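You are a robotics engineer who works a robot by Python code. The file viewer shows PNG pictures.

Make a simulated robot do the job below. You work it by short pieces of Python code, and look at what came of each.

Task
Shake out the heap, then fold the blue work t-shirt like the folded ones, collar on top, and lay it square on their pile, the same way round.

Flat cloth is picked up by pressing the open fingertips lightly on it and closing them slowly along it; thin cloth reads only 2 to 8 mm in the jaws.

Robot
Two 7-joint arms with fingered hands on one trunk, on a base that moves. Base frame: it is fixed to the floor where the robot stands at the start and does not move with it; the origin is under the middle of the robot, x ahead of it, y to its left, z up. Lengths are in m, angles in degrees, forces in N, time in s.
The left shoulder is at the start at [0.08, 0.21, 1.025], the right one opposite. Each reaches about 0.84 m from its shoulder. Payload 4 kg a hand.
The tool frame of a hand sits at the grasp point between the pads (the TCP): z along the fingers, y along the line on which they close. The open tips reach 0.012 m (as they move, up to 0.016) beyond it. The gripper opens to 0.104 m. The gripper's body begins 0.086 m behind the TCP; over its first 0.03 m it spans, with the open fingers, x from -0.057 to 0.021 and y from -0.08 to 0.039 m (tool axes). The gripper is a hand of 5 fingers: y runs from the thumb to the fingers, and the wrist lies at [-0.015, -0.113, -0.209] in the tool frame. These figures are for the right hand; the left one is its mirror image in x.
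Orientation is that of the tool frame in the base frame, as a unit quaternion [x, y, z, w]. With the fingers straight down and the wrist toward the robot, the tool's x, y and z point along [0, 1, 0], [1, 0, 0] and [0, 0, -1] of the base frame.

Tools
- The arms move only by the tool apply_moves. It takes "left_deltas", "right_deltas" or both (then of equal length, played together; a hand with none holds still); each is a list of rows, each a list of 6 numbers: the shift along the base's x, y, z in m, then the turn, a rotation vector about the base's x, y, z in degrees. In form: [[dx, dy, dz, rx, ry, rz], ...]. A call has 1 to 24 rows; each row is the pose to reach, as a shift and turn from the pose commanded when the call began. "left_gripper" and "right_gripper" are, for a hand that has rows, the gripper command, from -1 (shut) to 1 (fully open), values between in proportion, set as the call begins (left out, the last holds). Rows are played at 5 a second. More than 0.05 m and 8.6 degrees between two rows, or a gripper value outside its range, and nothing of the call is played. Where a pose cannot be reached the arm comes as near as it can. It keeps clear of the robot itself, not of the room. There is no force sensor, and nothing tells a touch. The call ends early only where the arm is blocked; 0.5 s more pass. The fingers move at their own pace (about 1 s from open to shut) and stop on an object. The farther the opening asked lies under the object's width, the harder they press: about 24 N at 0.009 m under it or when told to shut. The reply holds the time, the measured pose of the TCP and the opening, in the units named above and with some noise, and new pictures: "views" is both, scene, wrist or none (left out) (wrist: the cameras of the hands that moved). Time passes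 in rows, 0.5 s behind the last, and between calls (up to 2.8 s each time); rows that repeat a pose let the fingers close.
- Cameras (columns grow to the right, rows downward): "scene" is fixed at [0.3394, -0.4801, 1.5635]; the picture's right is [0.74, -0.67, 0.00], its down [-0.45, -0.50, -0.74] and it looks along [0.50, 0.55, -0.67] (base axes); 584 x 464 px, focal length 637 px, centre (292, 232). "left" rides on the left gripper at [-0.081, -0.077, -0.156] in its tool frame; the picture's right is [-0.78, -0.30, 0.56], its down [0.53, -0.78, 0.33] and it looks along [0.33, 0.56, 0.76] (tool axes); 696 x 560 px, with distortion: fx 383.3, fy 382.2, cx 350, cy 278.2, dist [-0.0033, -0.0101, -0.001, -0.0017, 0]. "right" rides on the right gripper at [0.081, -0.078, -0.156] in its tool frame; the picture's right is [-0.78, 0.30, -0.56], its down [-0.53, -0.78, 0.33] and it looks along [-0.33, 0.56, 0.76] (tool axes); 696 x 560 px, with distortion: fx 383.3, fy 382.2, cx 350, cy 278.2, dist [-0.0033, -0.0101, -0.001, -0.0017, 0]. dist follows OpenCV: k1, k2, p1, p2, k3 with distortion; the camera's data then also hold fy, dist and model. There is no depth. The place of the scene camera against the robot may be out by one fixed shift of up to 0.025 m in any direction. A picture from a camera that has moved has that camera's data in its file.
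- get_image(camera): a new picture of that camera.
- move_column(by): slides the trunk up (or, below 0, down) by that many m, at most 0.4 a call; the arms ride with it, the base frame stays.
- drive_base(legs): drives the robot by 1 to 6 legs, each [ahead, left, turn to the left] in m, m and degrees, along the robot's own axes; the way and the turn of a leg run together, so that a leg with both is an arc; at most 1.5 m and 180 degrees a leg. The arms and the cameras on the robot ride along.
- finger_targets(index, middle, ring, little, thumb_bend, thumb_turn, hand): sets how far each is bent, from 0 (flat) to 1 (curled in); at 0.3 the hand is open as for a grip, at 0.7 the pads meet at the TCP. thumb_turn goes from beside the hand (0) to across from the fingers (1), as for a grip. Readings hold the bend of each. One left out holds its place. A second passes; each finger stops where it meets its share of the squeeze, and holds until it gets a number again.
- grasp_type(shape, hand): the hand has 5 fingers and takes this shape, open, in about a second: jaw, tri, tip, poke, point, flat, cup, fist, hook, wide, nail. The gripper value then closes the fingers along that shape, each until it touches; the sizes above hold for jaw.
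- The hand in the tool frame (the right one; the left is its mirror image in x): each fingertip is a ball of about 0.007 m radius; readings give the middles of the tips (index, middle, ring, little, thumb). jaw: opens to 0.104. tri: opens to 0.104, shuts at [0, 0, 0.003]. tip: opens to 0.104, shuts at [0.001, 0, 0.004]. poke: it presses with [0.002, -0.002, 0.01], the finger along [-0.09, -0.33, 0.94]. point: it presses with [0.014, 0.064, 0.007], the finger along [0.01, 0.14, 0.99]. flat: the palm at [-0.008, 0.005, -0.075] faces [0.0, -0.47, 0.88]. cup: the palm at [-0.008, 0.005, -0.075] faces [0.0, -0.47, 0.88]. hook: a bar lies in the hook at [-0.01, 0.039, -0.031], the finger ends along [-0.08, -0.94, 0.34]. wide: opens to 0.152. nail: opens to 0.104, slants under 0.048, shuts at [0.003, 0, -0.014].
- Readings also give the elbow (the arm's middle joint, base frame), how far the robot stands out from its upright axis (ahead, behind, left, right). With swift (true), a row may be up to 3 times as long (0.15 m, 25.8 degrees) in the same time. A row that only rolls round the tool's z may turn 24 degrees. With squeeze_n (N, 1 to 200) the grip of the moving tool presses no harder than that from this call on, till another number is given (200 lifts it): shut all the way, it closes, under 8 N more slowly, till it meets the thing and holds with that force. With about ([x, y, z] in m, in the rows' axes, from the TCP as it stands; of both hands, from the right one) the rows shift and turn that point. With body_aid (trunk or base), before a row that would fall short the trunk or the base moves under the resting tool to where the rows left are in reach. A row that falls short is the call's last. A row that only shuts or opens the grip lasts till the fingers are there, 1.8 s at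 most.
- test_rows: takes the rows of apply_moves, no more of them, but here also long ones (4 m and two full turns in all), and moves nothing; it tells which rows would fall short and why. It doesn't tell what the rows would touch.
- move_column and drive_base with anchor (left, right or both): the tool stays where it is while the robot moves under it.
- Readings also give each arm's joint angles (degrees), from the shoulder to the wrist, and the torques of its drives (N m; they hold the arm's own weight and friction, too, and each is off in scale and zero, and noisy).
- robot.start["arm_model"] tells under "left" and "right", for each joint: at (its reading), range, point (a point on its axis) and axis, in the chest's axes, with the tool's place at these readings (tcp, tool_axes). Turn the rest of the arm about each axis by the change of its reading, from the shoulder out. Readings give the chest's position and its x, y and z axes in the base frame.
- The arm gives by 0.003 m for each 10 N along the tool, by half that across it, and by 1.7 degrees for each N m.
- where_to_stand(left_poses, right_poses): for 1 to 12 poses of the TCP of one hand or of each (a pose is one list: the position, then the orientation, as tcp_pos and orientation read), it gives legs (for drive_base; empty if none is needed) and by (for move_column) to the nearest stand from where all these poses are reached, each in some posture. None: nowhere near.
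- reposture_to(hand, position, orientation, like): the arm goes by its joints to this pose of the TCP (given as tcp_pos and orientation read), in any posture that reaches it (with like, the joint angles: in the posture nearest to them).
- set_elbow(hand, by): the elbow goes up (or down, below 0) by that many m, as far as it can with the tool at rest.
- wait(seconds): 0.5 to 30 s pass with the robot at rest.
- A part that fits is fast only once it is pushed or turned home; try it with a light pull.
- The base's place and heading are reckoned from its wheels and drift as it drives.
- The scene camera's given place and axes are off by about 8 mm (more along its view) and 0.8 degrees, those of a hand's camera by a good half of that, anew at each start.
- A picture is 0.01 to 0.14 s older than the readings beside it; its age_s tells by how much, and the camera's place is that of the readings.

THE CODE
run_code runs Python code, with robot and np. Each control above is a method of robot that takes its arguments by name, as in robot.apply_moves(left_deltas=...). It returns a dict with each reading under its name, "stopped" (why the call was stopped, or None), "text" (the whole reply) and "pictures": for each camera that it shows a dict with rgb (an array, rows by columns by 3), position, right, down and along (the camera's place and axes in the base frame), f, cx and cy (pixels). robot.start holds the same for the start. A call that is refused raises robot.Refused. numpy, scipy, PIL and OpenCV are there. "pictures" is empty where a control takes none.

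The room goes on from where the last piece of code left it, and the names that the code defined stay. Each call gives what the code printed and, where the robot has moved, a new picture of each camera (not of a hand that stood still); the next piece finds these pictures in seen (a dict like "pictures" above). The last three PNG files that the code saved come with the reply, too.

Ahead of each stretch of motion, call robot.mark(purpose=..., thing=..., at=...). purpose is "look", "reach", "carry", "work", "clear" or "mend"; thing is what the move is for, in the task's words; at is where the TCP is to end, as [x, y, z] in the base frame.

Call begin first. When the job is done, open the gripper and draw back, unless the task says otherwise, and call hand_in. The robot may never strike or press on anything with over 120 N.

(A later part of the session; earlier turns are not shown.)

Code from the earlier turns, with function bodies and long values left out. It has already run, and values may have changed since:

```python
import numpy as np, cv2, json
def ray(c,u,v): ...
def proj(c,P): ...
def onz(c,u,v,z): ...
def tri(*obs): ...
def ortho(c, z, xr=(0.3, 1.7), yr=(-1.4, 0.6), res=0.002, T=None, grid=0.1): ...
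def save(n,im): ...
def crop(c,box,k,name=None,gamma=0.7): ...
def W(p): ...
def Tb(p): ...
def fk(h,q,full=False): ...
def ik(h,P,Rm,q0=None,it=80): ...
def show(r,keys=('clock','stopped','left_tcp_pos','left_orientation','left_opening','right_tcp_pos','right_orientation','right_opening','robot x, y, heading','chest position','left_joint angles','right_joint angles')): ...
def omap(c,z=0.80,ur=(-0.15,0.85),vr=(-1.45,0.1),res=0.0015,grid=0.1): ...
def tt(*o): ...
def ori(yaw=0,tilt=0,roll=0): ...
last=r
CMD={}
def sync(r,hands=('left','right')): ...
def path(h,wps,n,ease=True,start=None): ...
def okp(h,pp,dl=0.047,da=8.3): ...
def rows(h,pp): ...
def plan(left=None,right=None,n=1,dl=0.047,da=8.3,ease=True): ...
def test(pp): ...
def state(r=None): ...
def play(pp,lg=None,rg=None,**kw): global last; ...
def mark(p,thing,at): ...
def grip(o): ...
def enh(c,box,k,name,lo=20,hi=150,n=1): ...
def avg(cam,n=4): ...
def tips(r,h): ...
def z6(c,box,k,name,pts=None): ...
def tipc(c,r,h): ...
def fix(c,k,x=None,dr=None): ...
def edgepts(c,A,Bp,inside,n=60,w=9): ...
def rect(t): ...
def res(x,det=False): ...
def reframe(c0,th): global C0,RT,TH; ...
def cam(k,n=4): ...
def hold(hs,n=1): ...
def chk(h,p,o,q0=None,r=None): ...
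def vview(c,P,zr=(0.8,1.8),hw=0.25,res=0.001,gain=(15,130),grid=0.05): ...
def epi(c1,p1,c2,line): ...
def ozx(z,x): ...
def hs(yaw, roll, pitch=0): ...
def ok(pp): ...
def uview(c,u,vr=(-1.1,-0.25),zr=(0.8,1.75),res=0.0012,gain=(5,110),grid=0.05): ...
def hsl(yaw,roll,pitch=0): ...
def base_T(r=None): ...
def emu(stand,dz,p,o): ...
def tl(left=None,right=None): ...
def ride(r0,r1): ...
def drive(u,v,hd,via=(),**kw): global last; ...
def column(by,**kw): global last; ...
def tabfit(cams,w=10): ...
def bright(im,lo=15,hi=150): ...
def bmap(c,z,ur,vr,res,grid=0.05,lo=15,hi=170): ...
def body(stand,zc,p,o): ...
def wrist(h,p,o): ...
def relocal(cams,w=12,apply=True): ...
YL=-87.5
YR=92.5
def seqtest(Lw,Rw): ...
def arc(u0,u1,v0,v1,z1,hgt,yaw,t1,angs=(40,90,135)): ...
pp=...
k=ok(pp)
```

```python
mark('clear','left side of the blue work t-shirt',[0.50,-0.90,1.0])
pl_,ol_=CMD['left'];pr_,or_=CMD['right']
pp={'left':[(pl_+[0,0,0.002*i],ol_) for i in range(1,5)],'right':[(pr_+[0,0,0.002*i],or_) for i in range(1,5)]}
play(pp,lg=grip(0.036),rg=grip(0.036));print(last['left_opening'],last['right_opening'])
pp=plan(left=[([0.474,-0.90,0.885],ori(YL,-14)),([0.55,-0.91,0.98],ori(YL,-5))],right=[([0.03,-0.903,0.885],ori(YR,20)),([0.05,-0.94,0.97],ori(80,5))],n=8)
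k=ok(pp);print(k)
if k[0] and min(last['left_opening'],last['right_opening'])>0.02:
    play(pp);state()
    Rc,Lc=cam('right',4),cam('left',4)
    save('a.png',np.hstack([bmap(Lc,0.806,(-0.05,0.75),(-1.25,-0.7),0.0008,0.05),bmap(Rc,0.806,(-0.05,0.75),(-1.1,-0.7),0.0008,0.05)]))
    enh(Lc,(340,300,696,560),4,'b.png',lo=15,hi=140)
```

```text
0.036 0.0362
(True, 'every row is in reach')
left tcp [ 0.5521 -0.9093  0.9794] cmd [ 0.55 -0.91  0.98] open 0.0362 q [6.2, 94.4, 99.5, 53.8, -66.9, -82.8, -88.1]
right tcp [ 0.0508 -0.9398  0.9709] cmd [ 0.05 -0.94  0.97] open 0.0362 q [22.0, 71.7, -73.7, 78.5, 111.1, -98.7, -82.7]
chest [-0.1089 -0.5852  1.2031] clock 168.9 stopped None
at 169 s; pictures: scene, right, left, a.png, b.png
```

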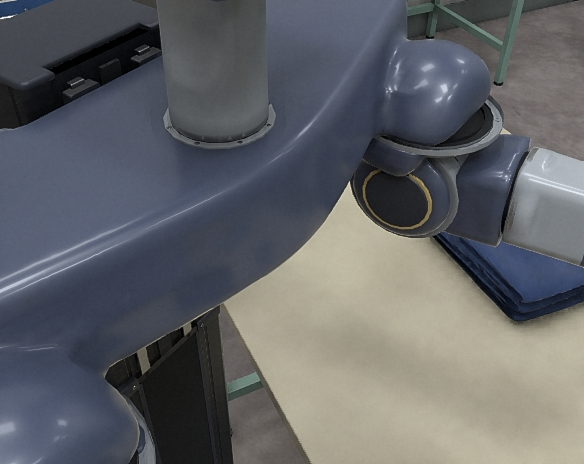

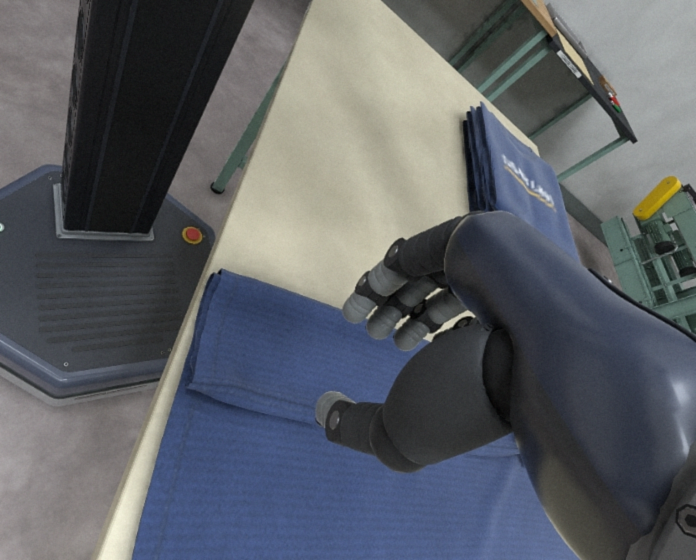

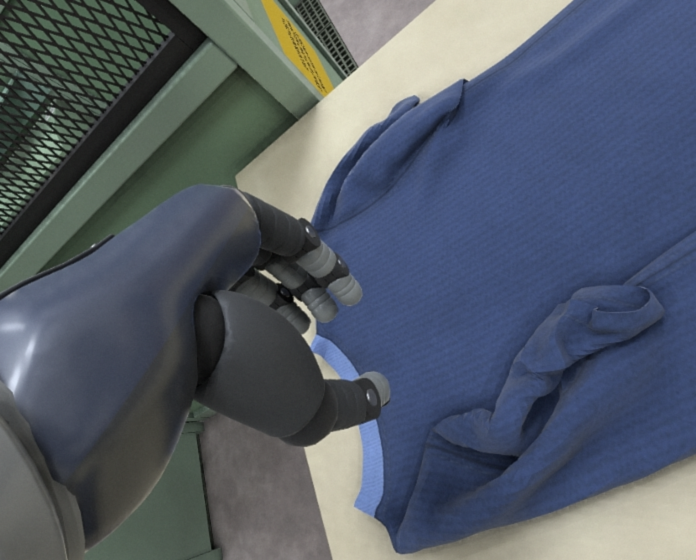

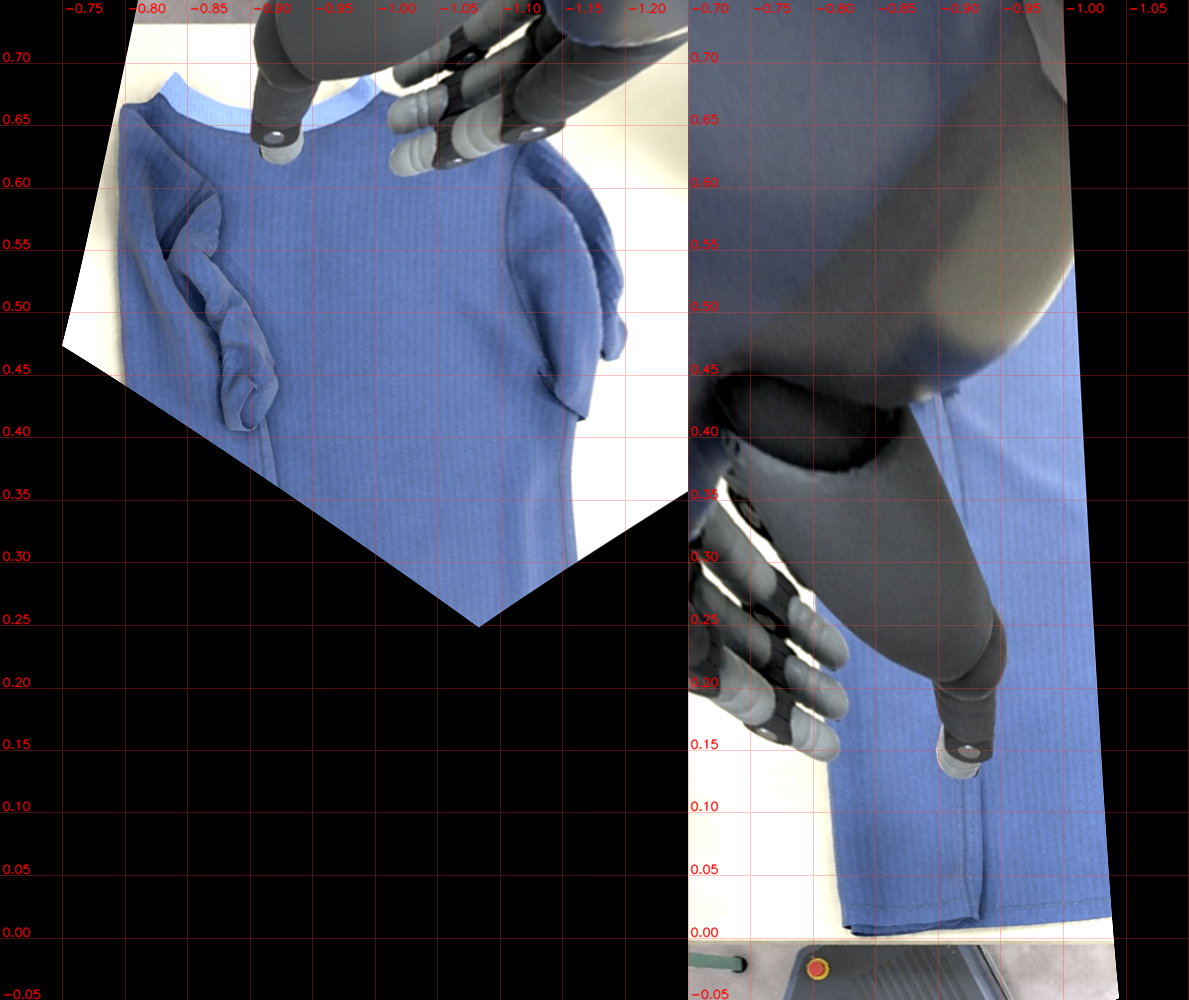

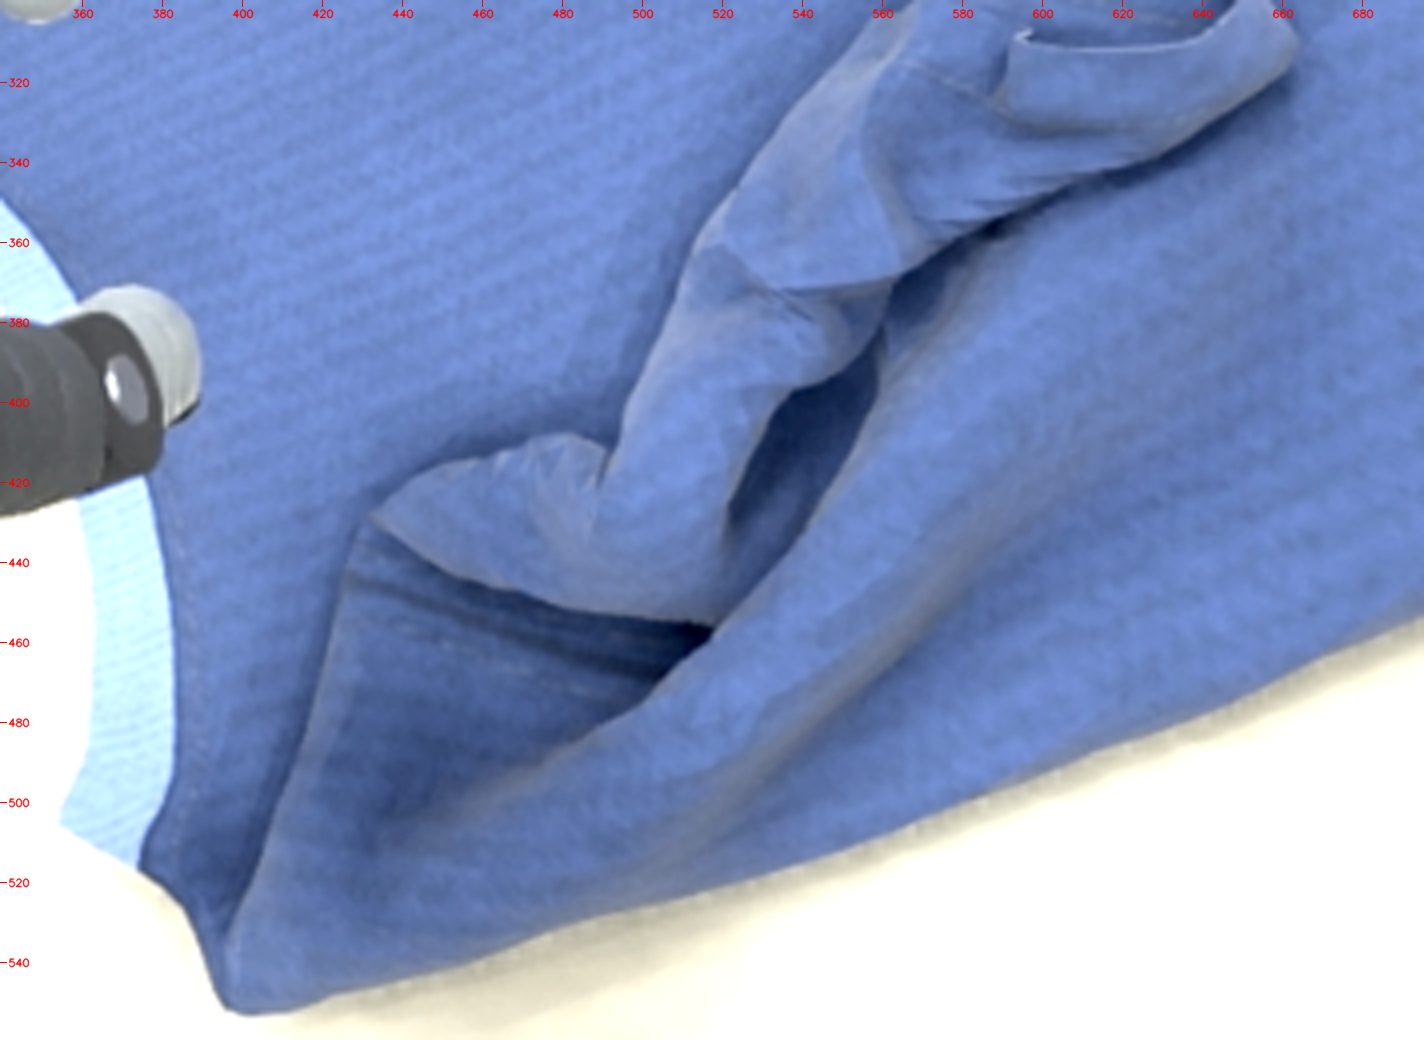

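```python
Lc=cam('left',10);PL4={'left':Lc,'right':Rc}
enh(Lc,(490,260,690,420),7,'a.png',lo=30,hi=130)
save('b.png',bmap(Lc,0.82,(0.36,0.72),(-1.0,-0.76),0.0003,0.02,lo=30,hi=140))
```

```text
at 169 s; pictures: a.png, b.png
```

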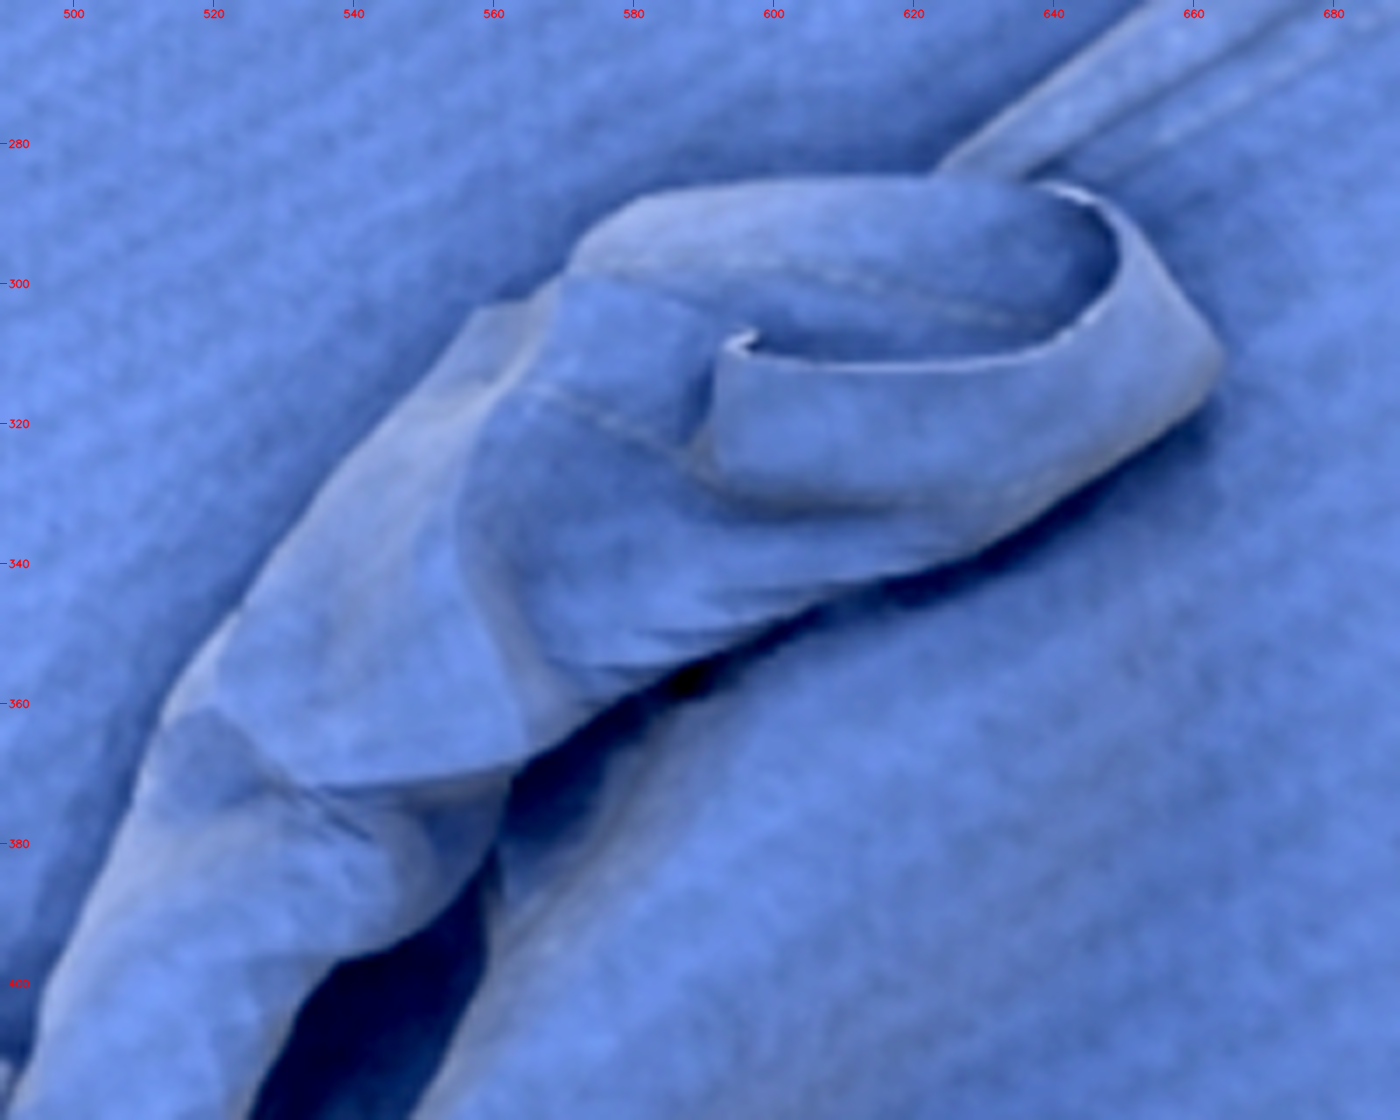

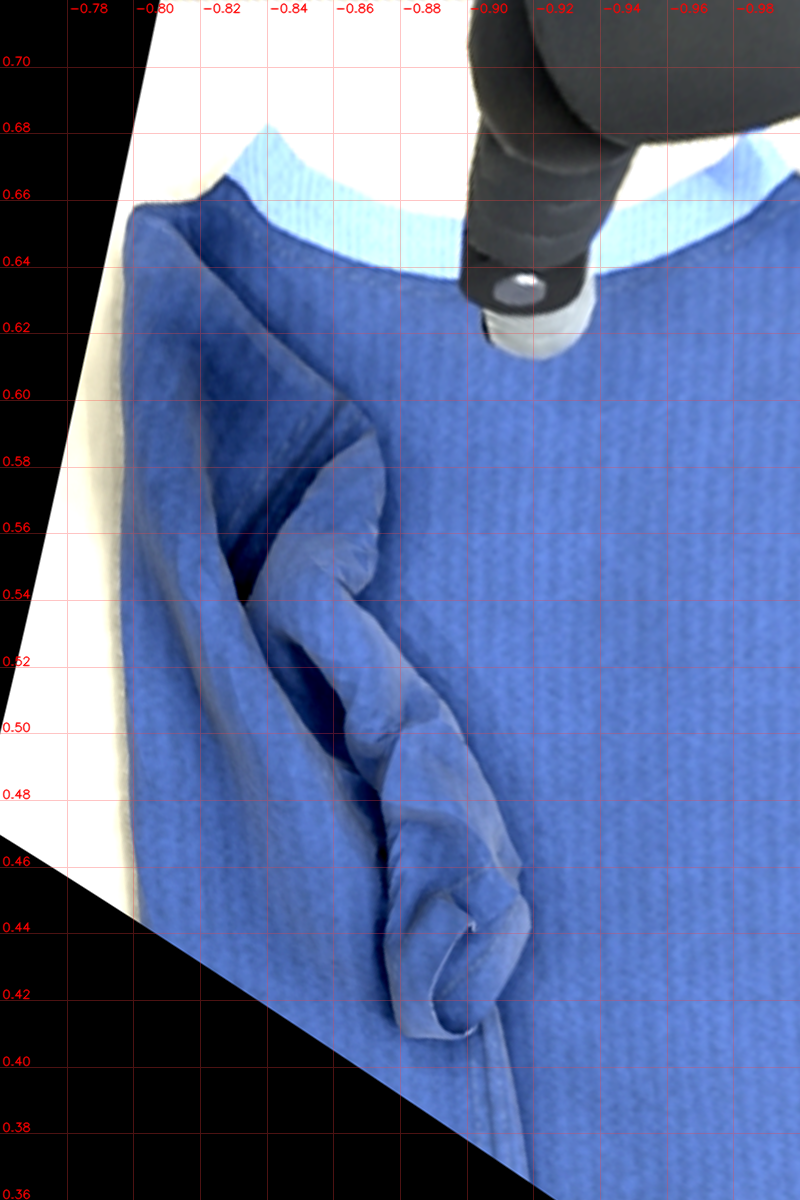

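```python
gA=np.array([0.424,-0.893,0.821])
pp=plan(left=[(gA+[0.01,0,0.05],ori(YL,0)),(gA,ori(YL,0))],n=8)
k=ok(pp);print(k)
if k[0]:
    mark('mend','left sleeve of the blue work t-shirt',gA);play(pp,lg=grip(0.042));state()
    a=cam('left',2)
    play(hold(['left'],10),lg=-1);state();print(last['left_fingertips'])
    Lc=cam('left',3);save('b.png',np.hstack([z6(a,(280,240,480,440),4,None),z6(Lc,(280,240,480,440),4,None)]))
```

```text
(True, 'every row is in reach')
left tcp [ 0.4251 -0.8922  0.8207] cmd [ 0.424 -0.893  0.821] open 0.0414 q [-12.0, 81.5, 116.4, 82.1, -46.2, -73.4, -113.3]
right tcp [ 0.0508 -0.9397  0.9701] cmd [ 0.05 -0.94  0.97] open 0.0362 q [21.8, 71.7, -73.7, 78.4, 111.1, -98.7, -82.8]
chest [-0.1096 -0.5852  1.2026] clock 171.1 stopped None
left tcp [ 0.4251 -0.8922  0.8211] cmd [ 0.424 -0.893  0.821] open 0.0 q [-12.1, 81.5, 116.4, 82.1, -46.2, -73.4, -113.2]
right tcp [ 0.0507 -0.9398  0.9701] cmd [ 0.05 -0.94  0.97] open 0.0362 q [21.8, 71.7, -73.7, 78.4, 111.1, -98.7, -82.8]
chest [-0.1097 -0.5853  1.2026] clock 173.6 stopped None
[[-0.0083, 0.005, 0.006], [0.0121, 0.004, 0.0047], [0.0279, 0.0, 0.0012], [0.0412, 0.002, -0.0119], [-0.0015, -0.0101, 0.0038]]
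at 174 s; pictures: scene, left, b.png
```

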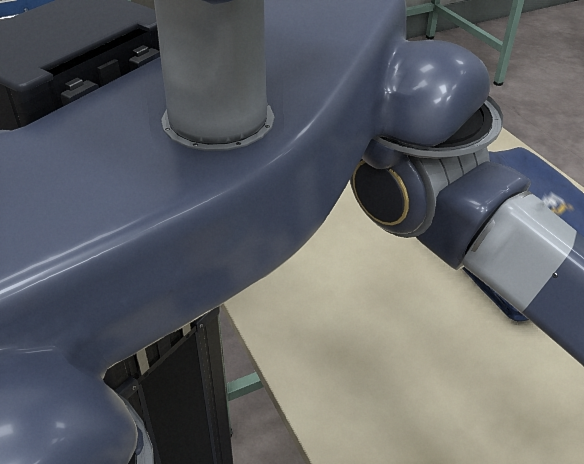

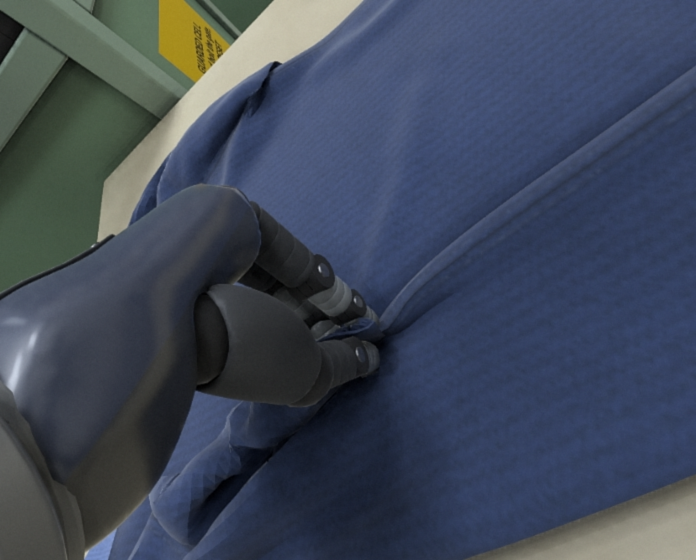

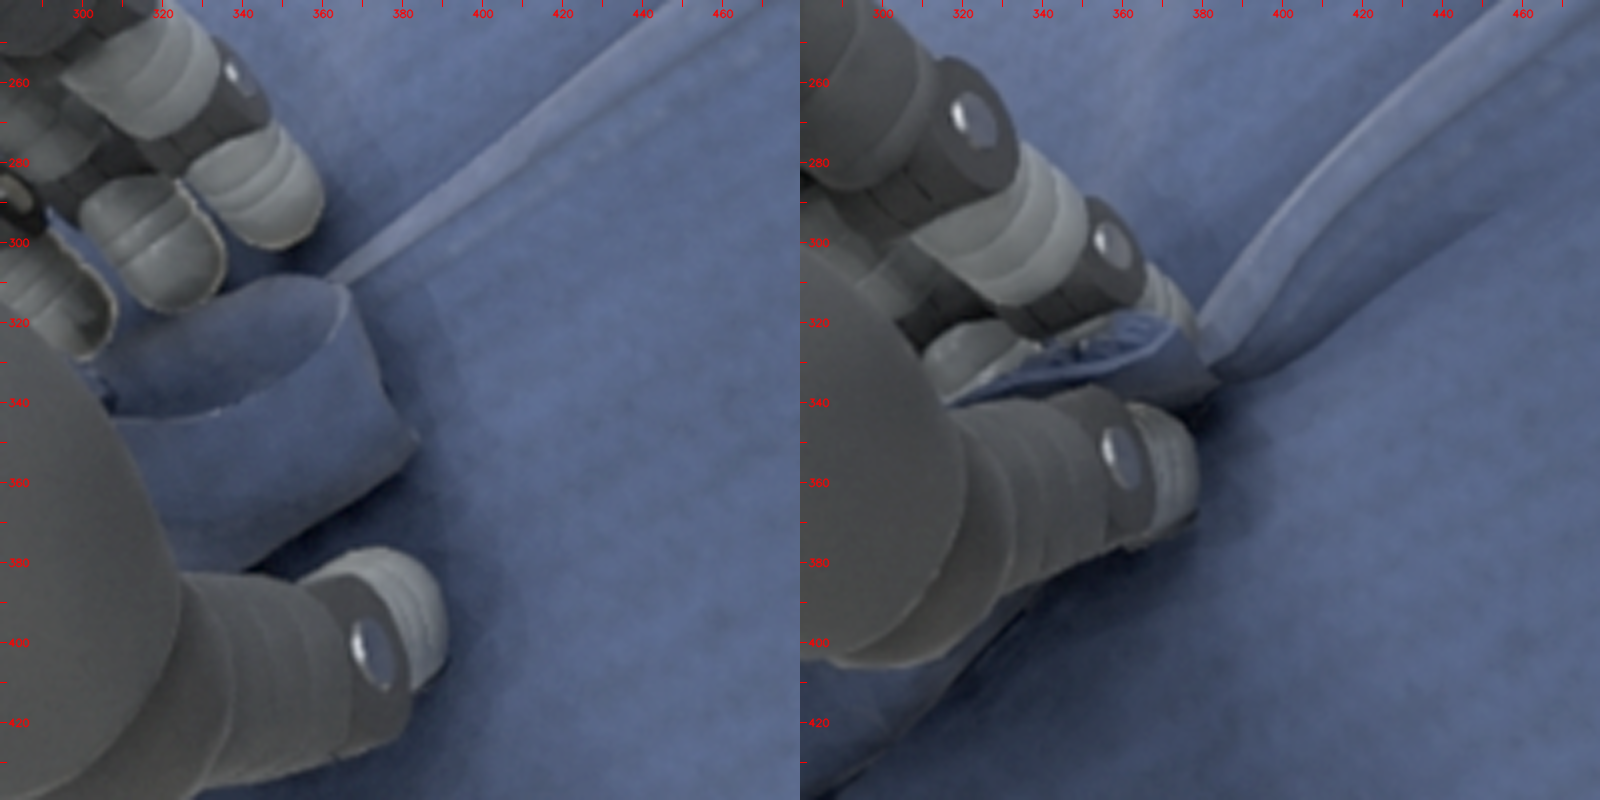

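```python
pp=plan(left=[([0.424,-0.868,0.878],ori(YL,3),0.25),([0.424,-0.795,0.908],ori(YL,8),0.5),([0.422,-0.72,0.878],ori(YL,15),0.77),([0.42,-0.682,0.828],ori(YL,20),1)],n=10)
k=ok(pp);print(k)
if k[0]:
    mark('mend','left sleeve of the blue work t-shirt',[0.42,-0.682,0.828]);play(pp);state()
    a=cam('left',2);save('b.png',a['rgb'])
    pl_,ol_=CMD['left'];play({'left':[(pl_+[0,0,0.002*i],ol_) for i in range(1,5)]},lg=grip(0.036));print(last['left_opening'])
    pp=plan(left=[([0.425,-0.682,0.885],ori(YL,14)),([0.52,-0.72,0.95],ori(YL,0))],n=7);k=ok(pp);print(k)
    if k[0]: play(pp)
    Lc=cam('left',4);save('a.png',bmap(Lc,0.806,(0.2,0.75),(-1.1,-0.58),0.0006,0.05))
```

```text
(True, 'every row is in reach')
left tcp [ 0.4209 -0.6817  0.8278] cmd [ 0.42  -0.682  0.828] open 0.0 q [23.2, 71.7, 120.1, 92.4, -41.7, -113.8, -152.3]
right tcp [ 0.0512 -0.9396  0.9699] cmd [ 0.05 -0.94  0.97] open 0.0362 q [21.8, 71.6, -73.7, 78.2, 111.1, -98.7, -82.9]
chest [-0.1094 -0.5846  1.2028] clock 176.2 stopped None
0.037
(True, 'every row is in reach')
at 180 s; pictures: scene, left, b.png, a.png
```

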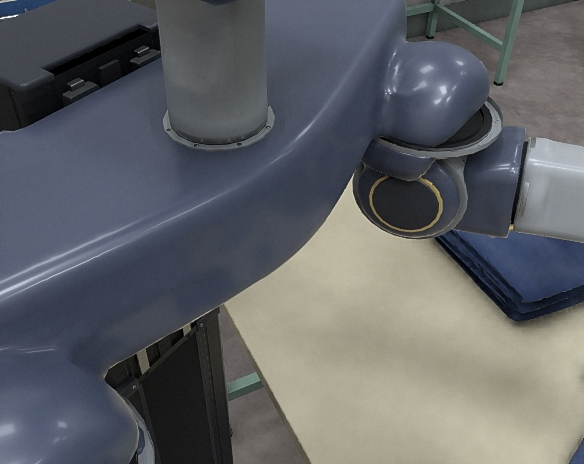

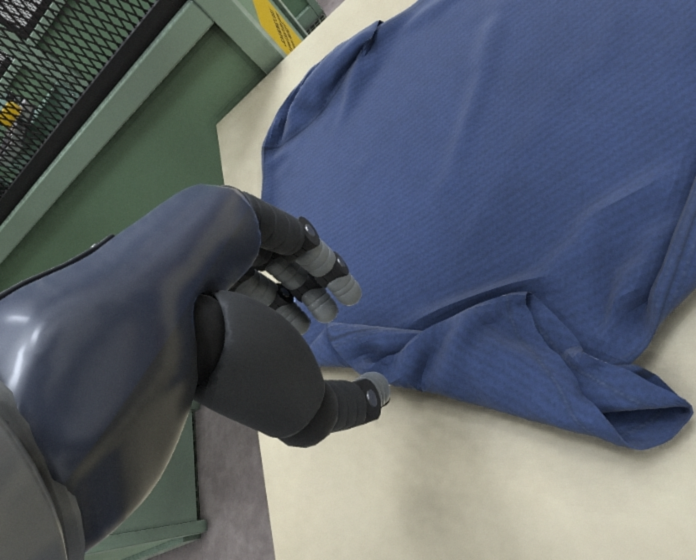

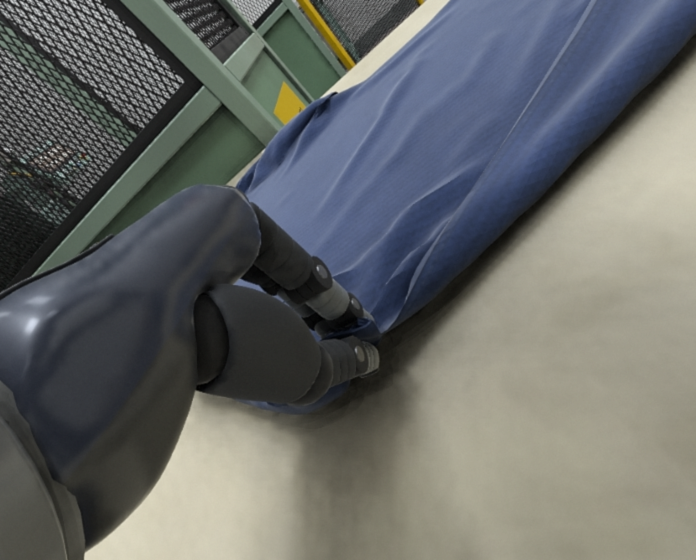

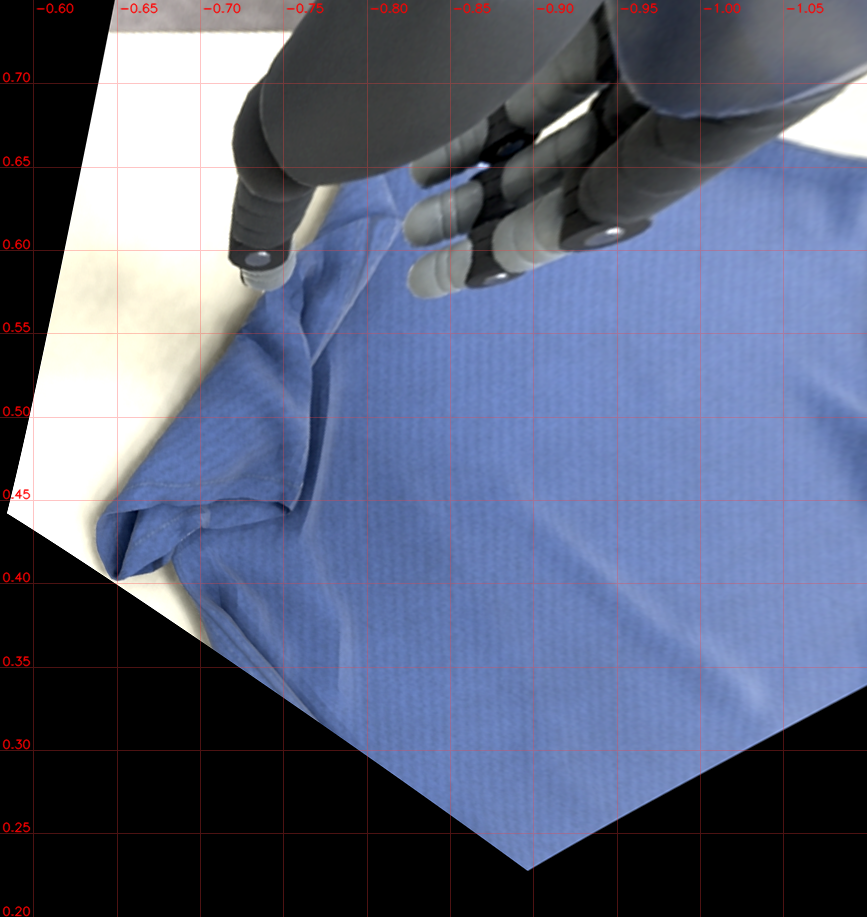

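```python
gA=np.array([0.463,-0.737,0.8145])
pp=plan(left=[(gA+[0.0,0,0.04],ori(YL,0)),(gA,ori(YL,0))],n=7)
k=ok(pp);print(k)
if k[0]:
    mark('mend','left sleeve of the blue work t-shirt',gA);play(pp,lg=grip(0.026));state()
    a=cam('left',2)
    play(hold(['left'],8),lg=-1);state();print(last['left_fingertips'])
    Lc=cam('left',3);save('b.png',np.hstack([z6(a,(280,240,480,440),4,None),z6(Lc,(280,240,480,440),4,None)]))
```

```text
(True, 'every row is in reach')
left tcp [ 0.4645 -0.7361  0.8153] cmd [ 0.463  -0.737   0.8145] open 0.0253 q [10.5, 81.8, 119.1, 86.8, -53.2, -85.9, -135.4]
right tcp [ 0.0505 -0.9394  0.9703] cmd [ 0.05 -0.94  0.97] open 0.0362 q [21.8, 71.8, -73.8, 78.3, 111.3, -98.6, -82.9]
chest [-0.1101 -0.5846  1.2024] clock 181.5 stopped None
left tcp [ 0.4647 -0.736   0.8154] cmd [ 0.463  -0.737   0.8145] open 0.0 q [10.5, 81.8, 119.1, 86.9, -53.2, -85.9, -135.4]
right tcp [ 0.0507 -0.9396  0.9702] cmd [ 0.05 -0.94  0.97] open 0.0362 q [21.8, 71.8, -73.8, 78.2, 111.3, -98.7, -82.9]
chest [-0.11   -0.5846  1.2023] clock 183.5 stopped None
[[-0.0055, 0.0039, 0.0042], [0.0117, 0.0027, 0.0049], [0.0268, 0.0003, 0.0], [0.0421, 0.002, -0.0112], [0.0, -0.0092, 0.0033]]
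at 184 s; pictures: scene, left, b.png
```

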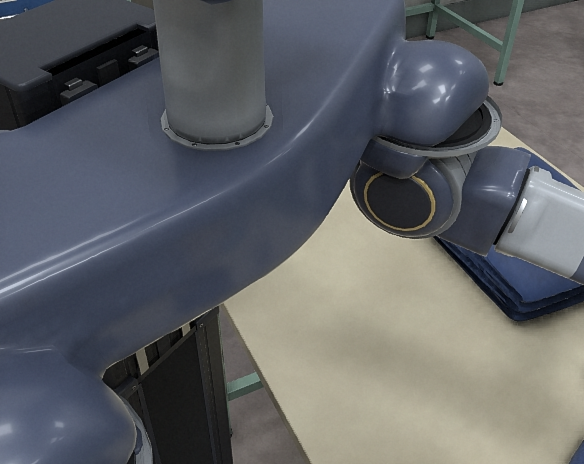

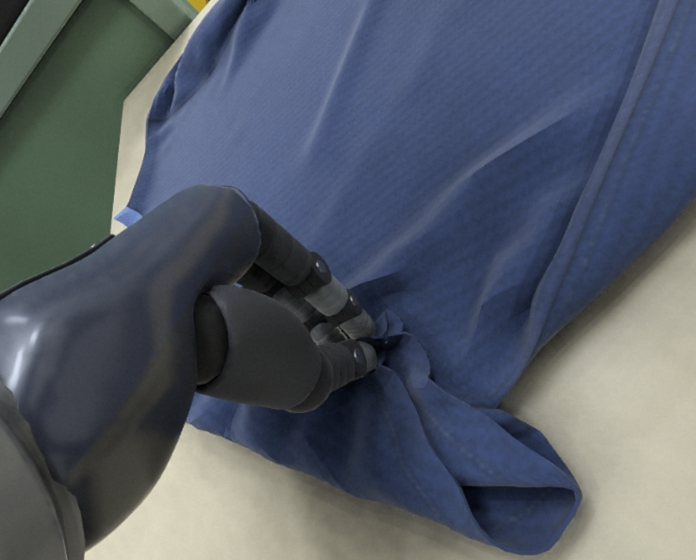

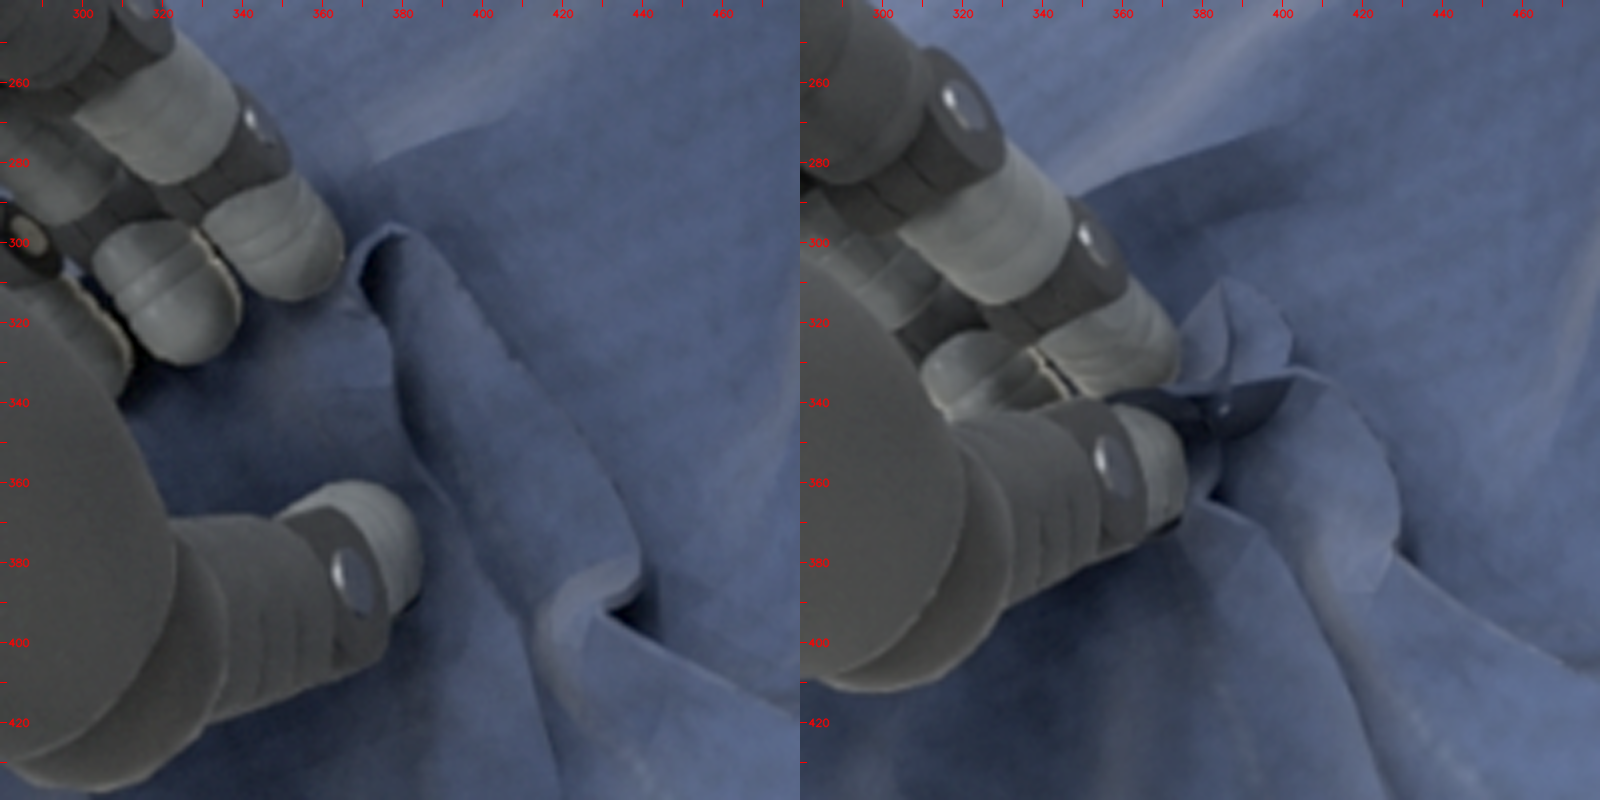

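```python
pp=plan(left=[([0.472,-0.72,0.865],ori(YL,0),0.35),([0.50,-0.66,0.915],ori(YL,0),0.72),([0.532,-0.625,0.925],ori(YL,-3),1)],n=8)
k=ok(pp);print(k)
if k[0]:
    mark('mend','left sleeve of the blue work t-shirt',[0.532,-0.625,0.925]);play(pp);state();print(last['left_fingertips'])
    Lc=cam('left',3);Rc=cam('right',3);save('a.png',bmap(Lc,0.804,(0.1,0.75),(-1.25,-0.58),0.0008,0.05));save('b.png',Rc['rgb'])
```

```text
(True, 'every row is in reach')
left tcp [ 0.5339 -0.6239  0.9246] cmd [ 0.532 -0.625  0.925] open 0.0 q [28.2, 90.1, 103.0, 79.2, -67.7, -100.6, -132.8]
right tcp [ 0.0513 -0.9395  0.9701] cmd [ 0.05 -0.94  0.97] open 0.0362 q [21.8, 71.7, -73.8, 78.3, 111.2, -98.6, -82.9]
chest [-0.109  -0.5846  1.2028] clock 185.8 stopped None
[[-0.0057, 0.0042, 0.0044], [0.0117, 0.0027, 0.0049], [0.0268, 0.0003, 0.0], [0.0421, 0.002, -0.0112], [0.0004, -0.0087, 0.0025]]
at 186 s; pictures: scene, left, a.png, b.png
```

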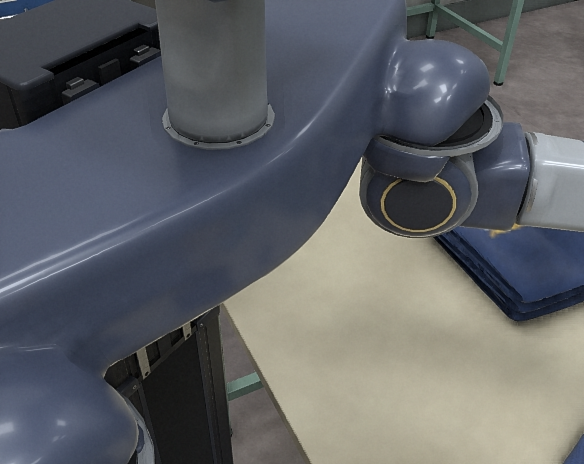

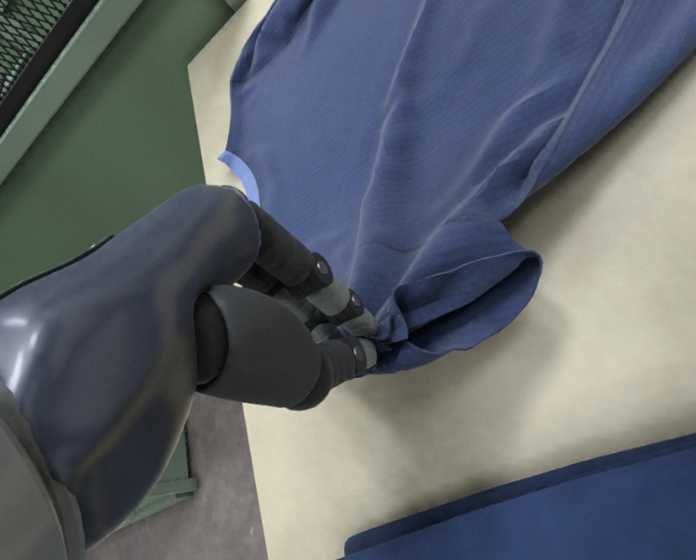

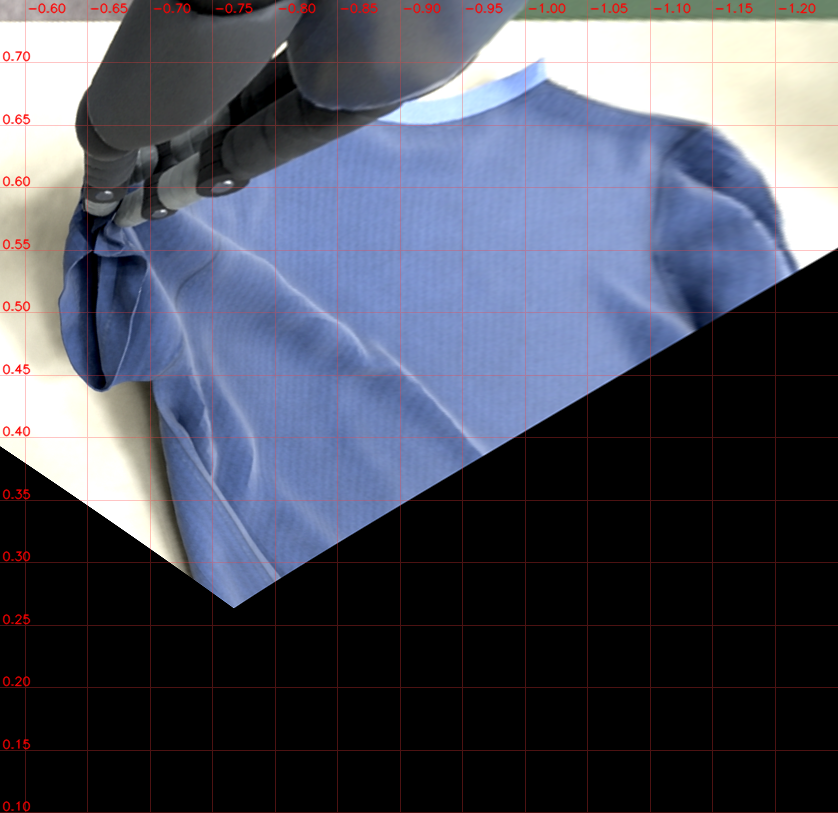

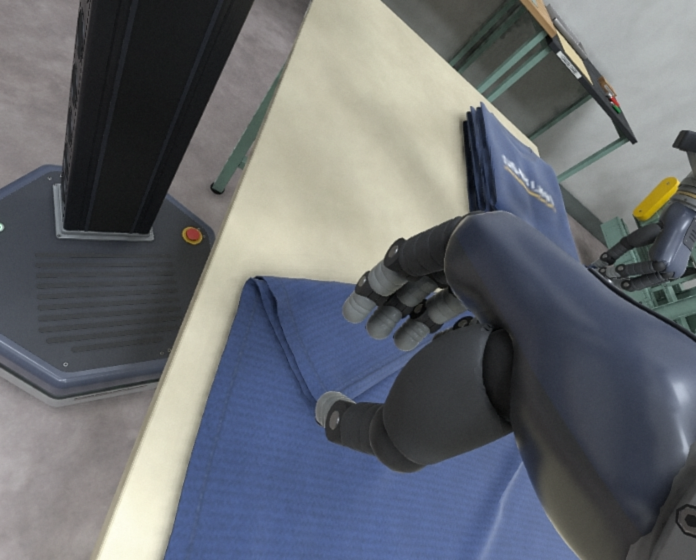

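```python
Rc=cam('right',6)
save('a.png',np.hstack([bmap(PL4['right'],0.803,(-0.03,0.45),(-1.06,-0.74),0.0005,0.02),bmap(Rc,0.803,(-0.03,0.45),(-1.06,-0.74),0.0005,0.02)]))
```

```text
at 187 s; pictures: a.png
```

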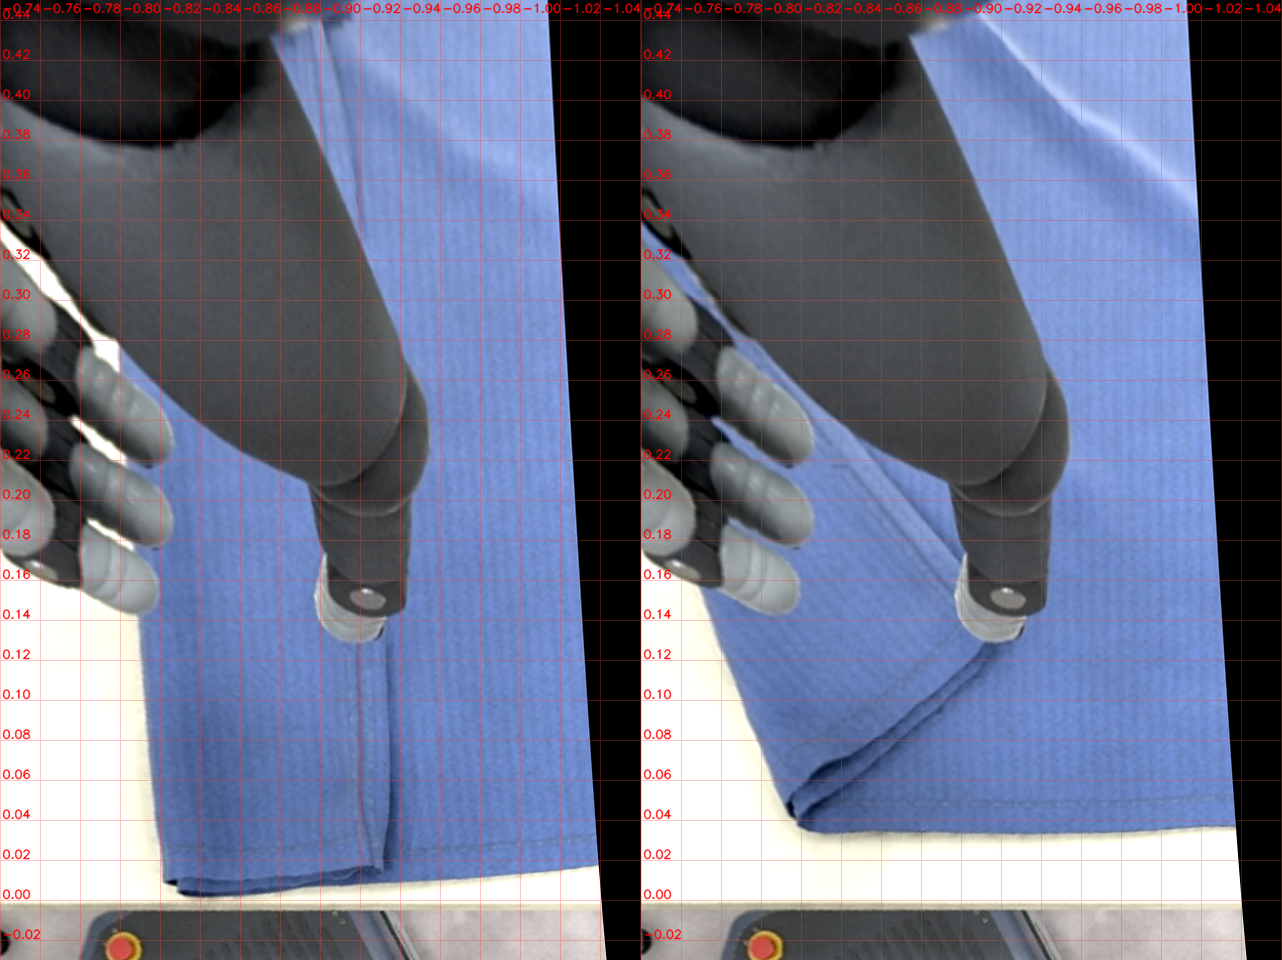

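```python
pp=plan(right=[([0.13,-0.905,0.865],ori(118,0))],n=6)
k=ok(pp);print(k)
if k[0]:
    mark('mend','hem corner of the blue work t-shirt',[0.13,-0.905,0.815]);play(pp,rg=grip(0.024));state()
    Rc=cam('right',4);save('a.png',bmap(Rc,0.806,(-0.0,0.30),(-1.0,-0.76),0.0004,0.02))
```

```text
(True, 'every row is in reach')
left tcp [ 0.5338 -0.624   0.9245] cmd [ 0.532 -0.625  0.925] open 0.0 q [28.1, 90.2, 103.0, 79.5, -67.7, -100.6, -132.9]
right tcp [ 0.131  -0.9044  0.8653] cmd [ 0.13  -0.905  0.865] open 0.0223 q [-9.7, 71.1, -81.3, 47.7, 101.4, -103.8, -121.1]
chest [-0.1083 -0.5843  1.2029] clock 188.4 stopped None
at 188 s; pictures: scene, right, a.png
```

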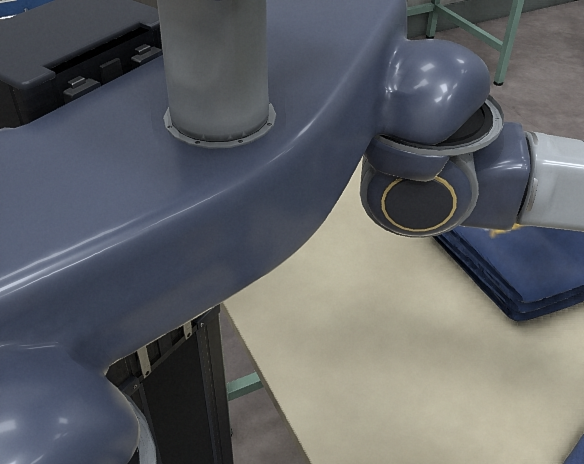

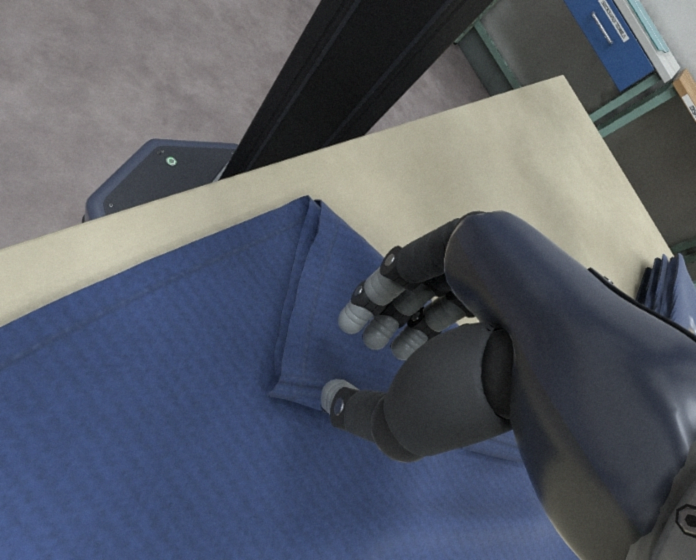

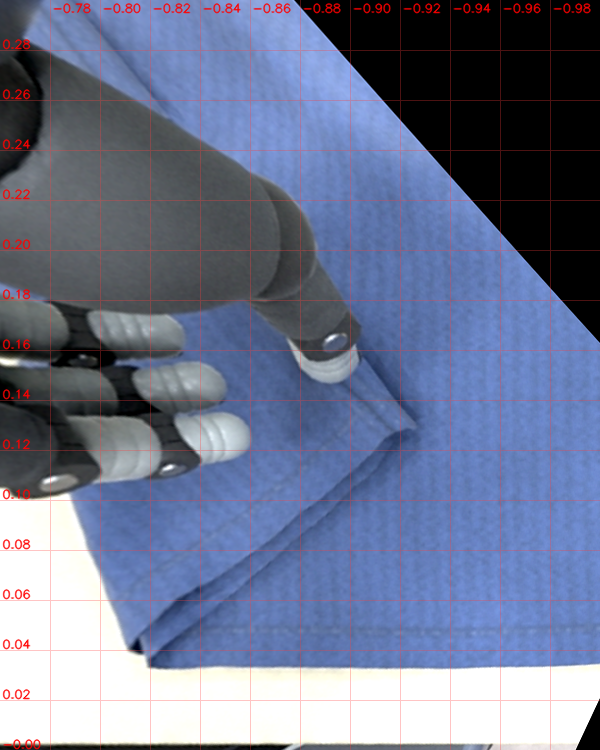

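```python
gB=np.array([0.136,-0.894,0.8135]);oB=ori(126,0)
pp=plan(right=[(gB+[0,0,0.02],oB),(gB,oB)],n=5)
k=ok(pp);print(k)
if k[0]:
    play(pp);state();a=cam('right',2)
    play(hold(['right'],8),rg=-1);state();print(last['right_fingertips'])
    Rc=cam('right',3);save('b.png',np.hstack([z6(a,(230,260,430,460),4,None),z6(Rc,(230,260,430,460),4,None)]))
```

```text
(True, 'every row is in reach')
left tcp [ 0.5337 -0.6235  0.9247] cmd [ 0.532 -0.625  0.925] open 0.0 q [28.1, 90.2, 102.9, 79.5, -67.7, -100.6, -132.9]
right tcp [ 0.1369 -0.893   0.8152] cmd [ 0.136  -0.894   0.8135] open 0.0226 q [-16.8, 68.4, -84.7, 38.4, 99.3, -101.7, -132.6]
chest [-0.1086 -0.5836  1.2026] clock 189.8 stopped None
left tcp [ 0.5339 -0.6237  0.9244] cmd [ 0.532 -0.625  0.925] open 0.0 q [28.1, 90.2, 102.9, 79.5, -67.7, -100.6, -132.9]
right tcp [ 0.138  -0.8936  0.8156] cmd [ 0.136  -0.894   0.8135] open 0.0 q [-16.9, 68.5, -84.7, 38.5, 99.2, -101.7, -132.4]
chest [-0.1084 -0.5838  1.2024] clock 191.9 stopped None
[[0.0069, 0.0048, 0.0049], [-0.0109, 0.0024, 0.0043], [-0.0283, -0.0001, 0.0011], [-0.0427, 0.0014, -0.0114], [-0.0002, -0.0087, 0.0037]]
at 192 s; pictures: scene, right, b.png
```

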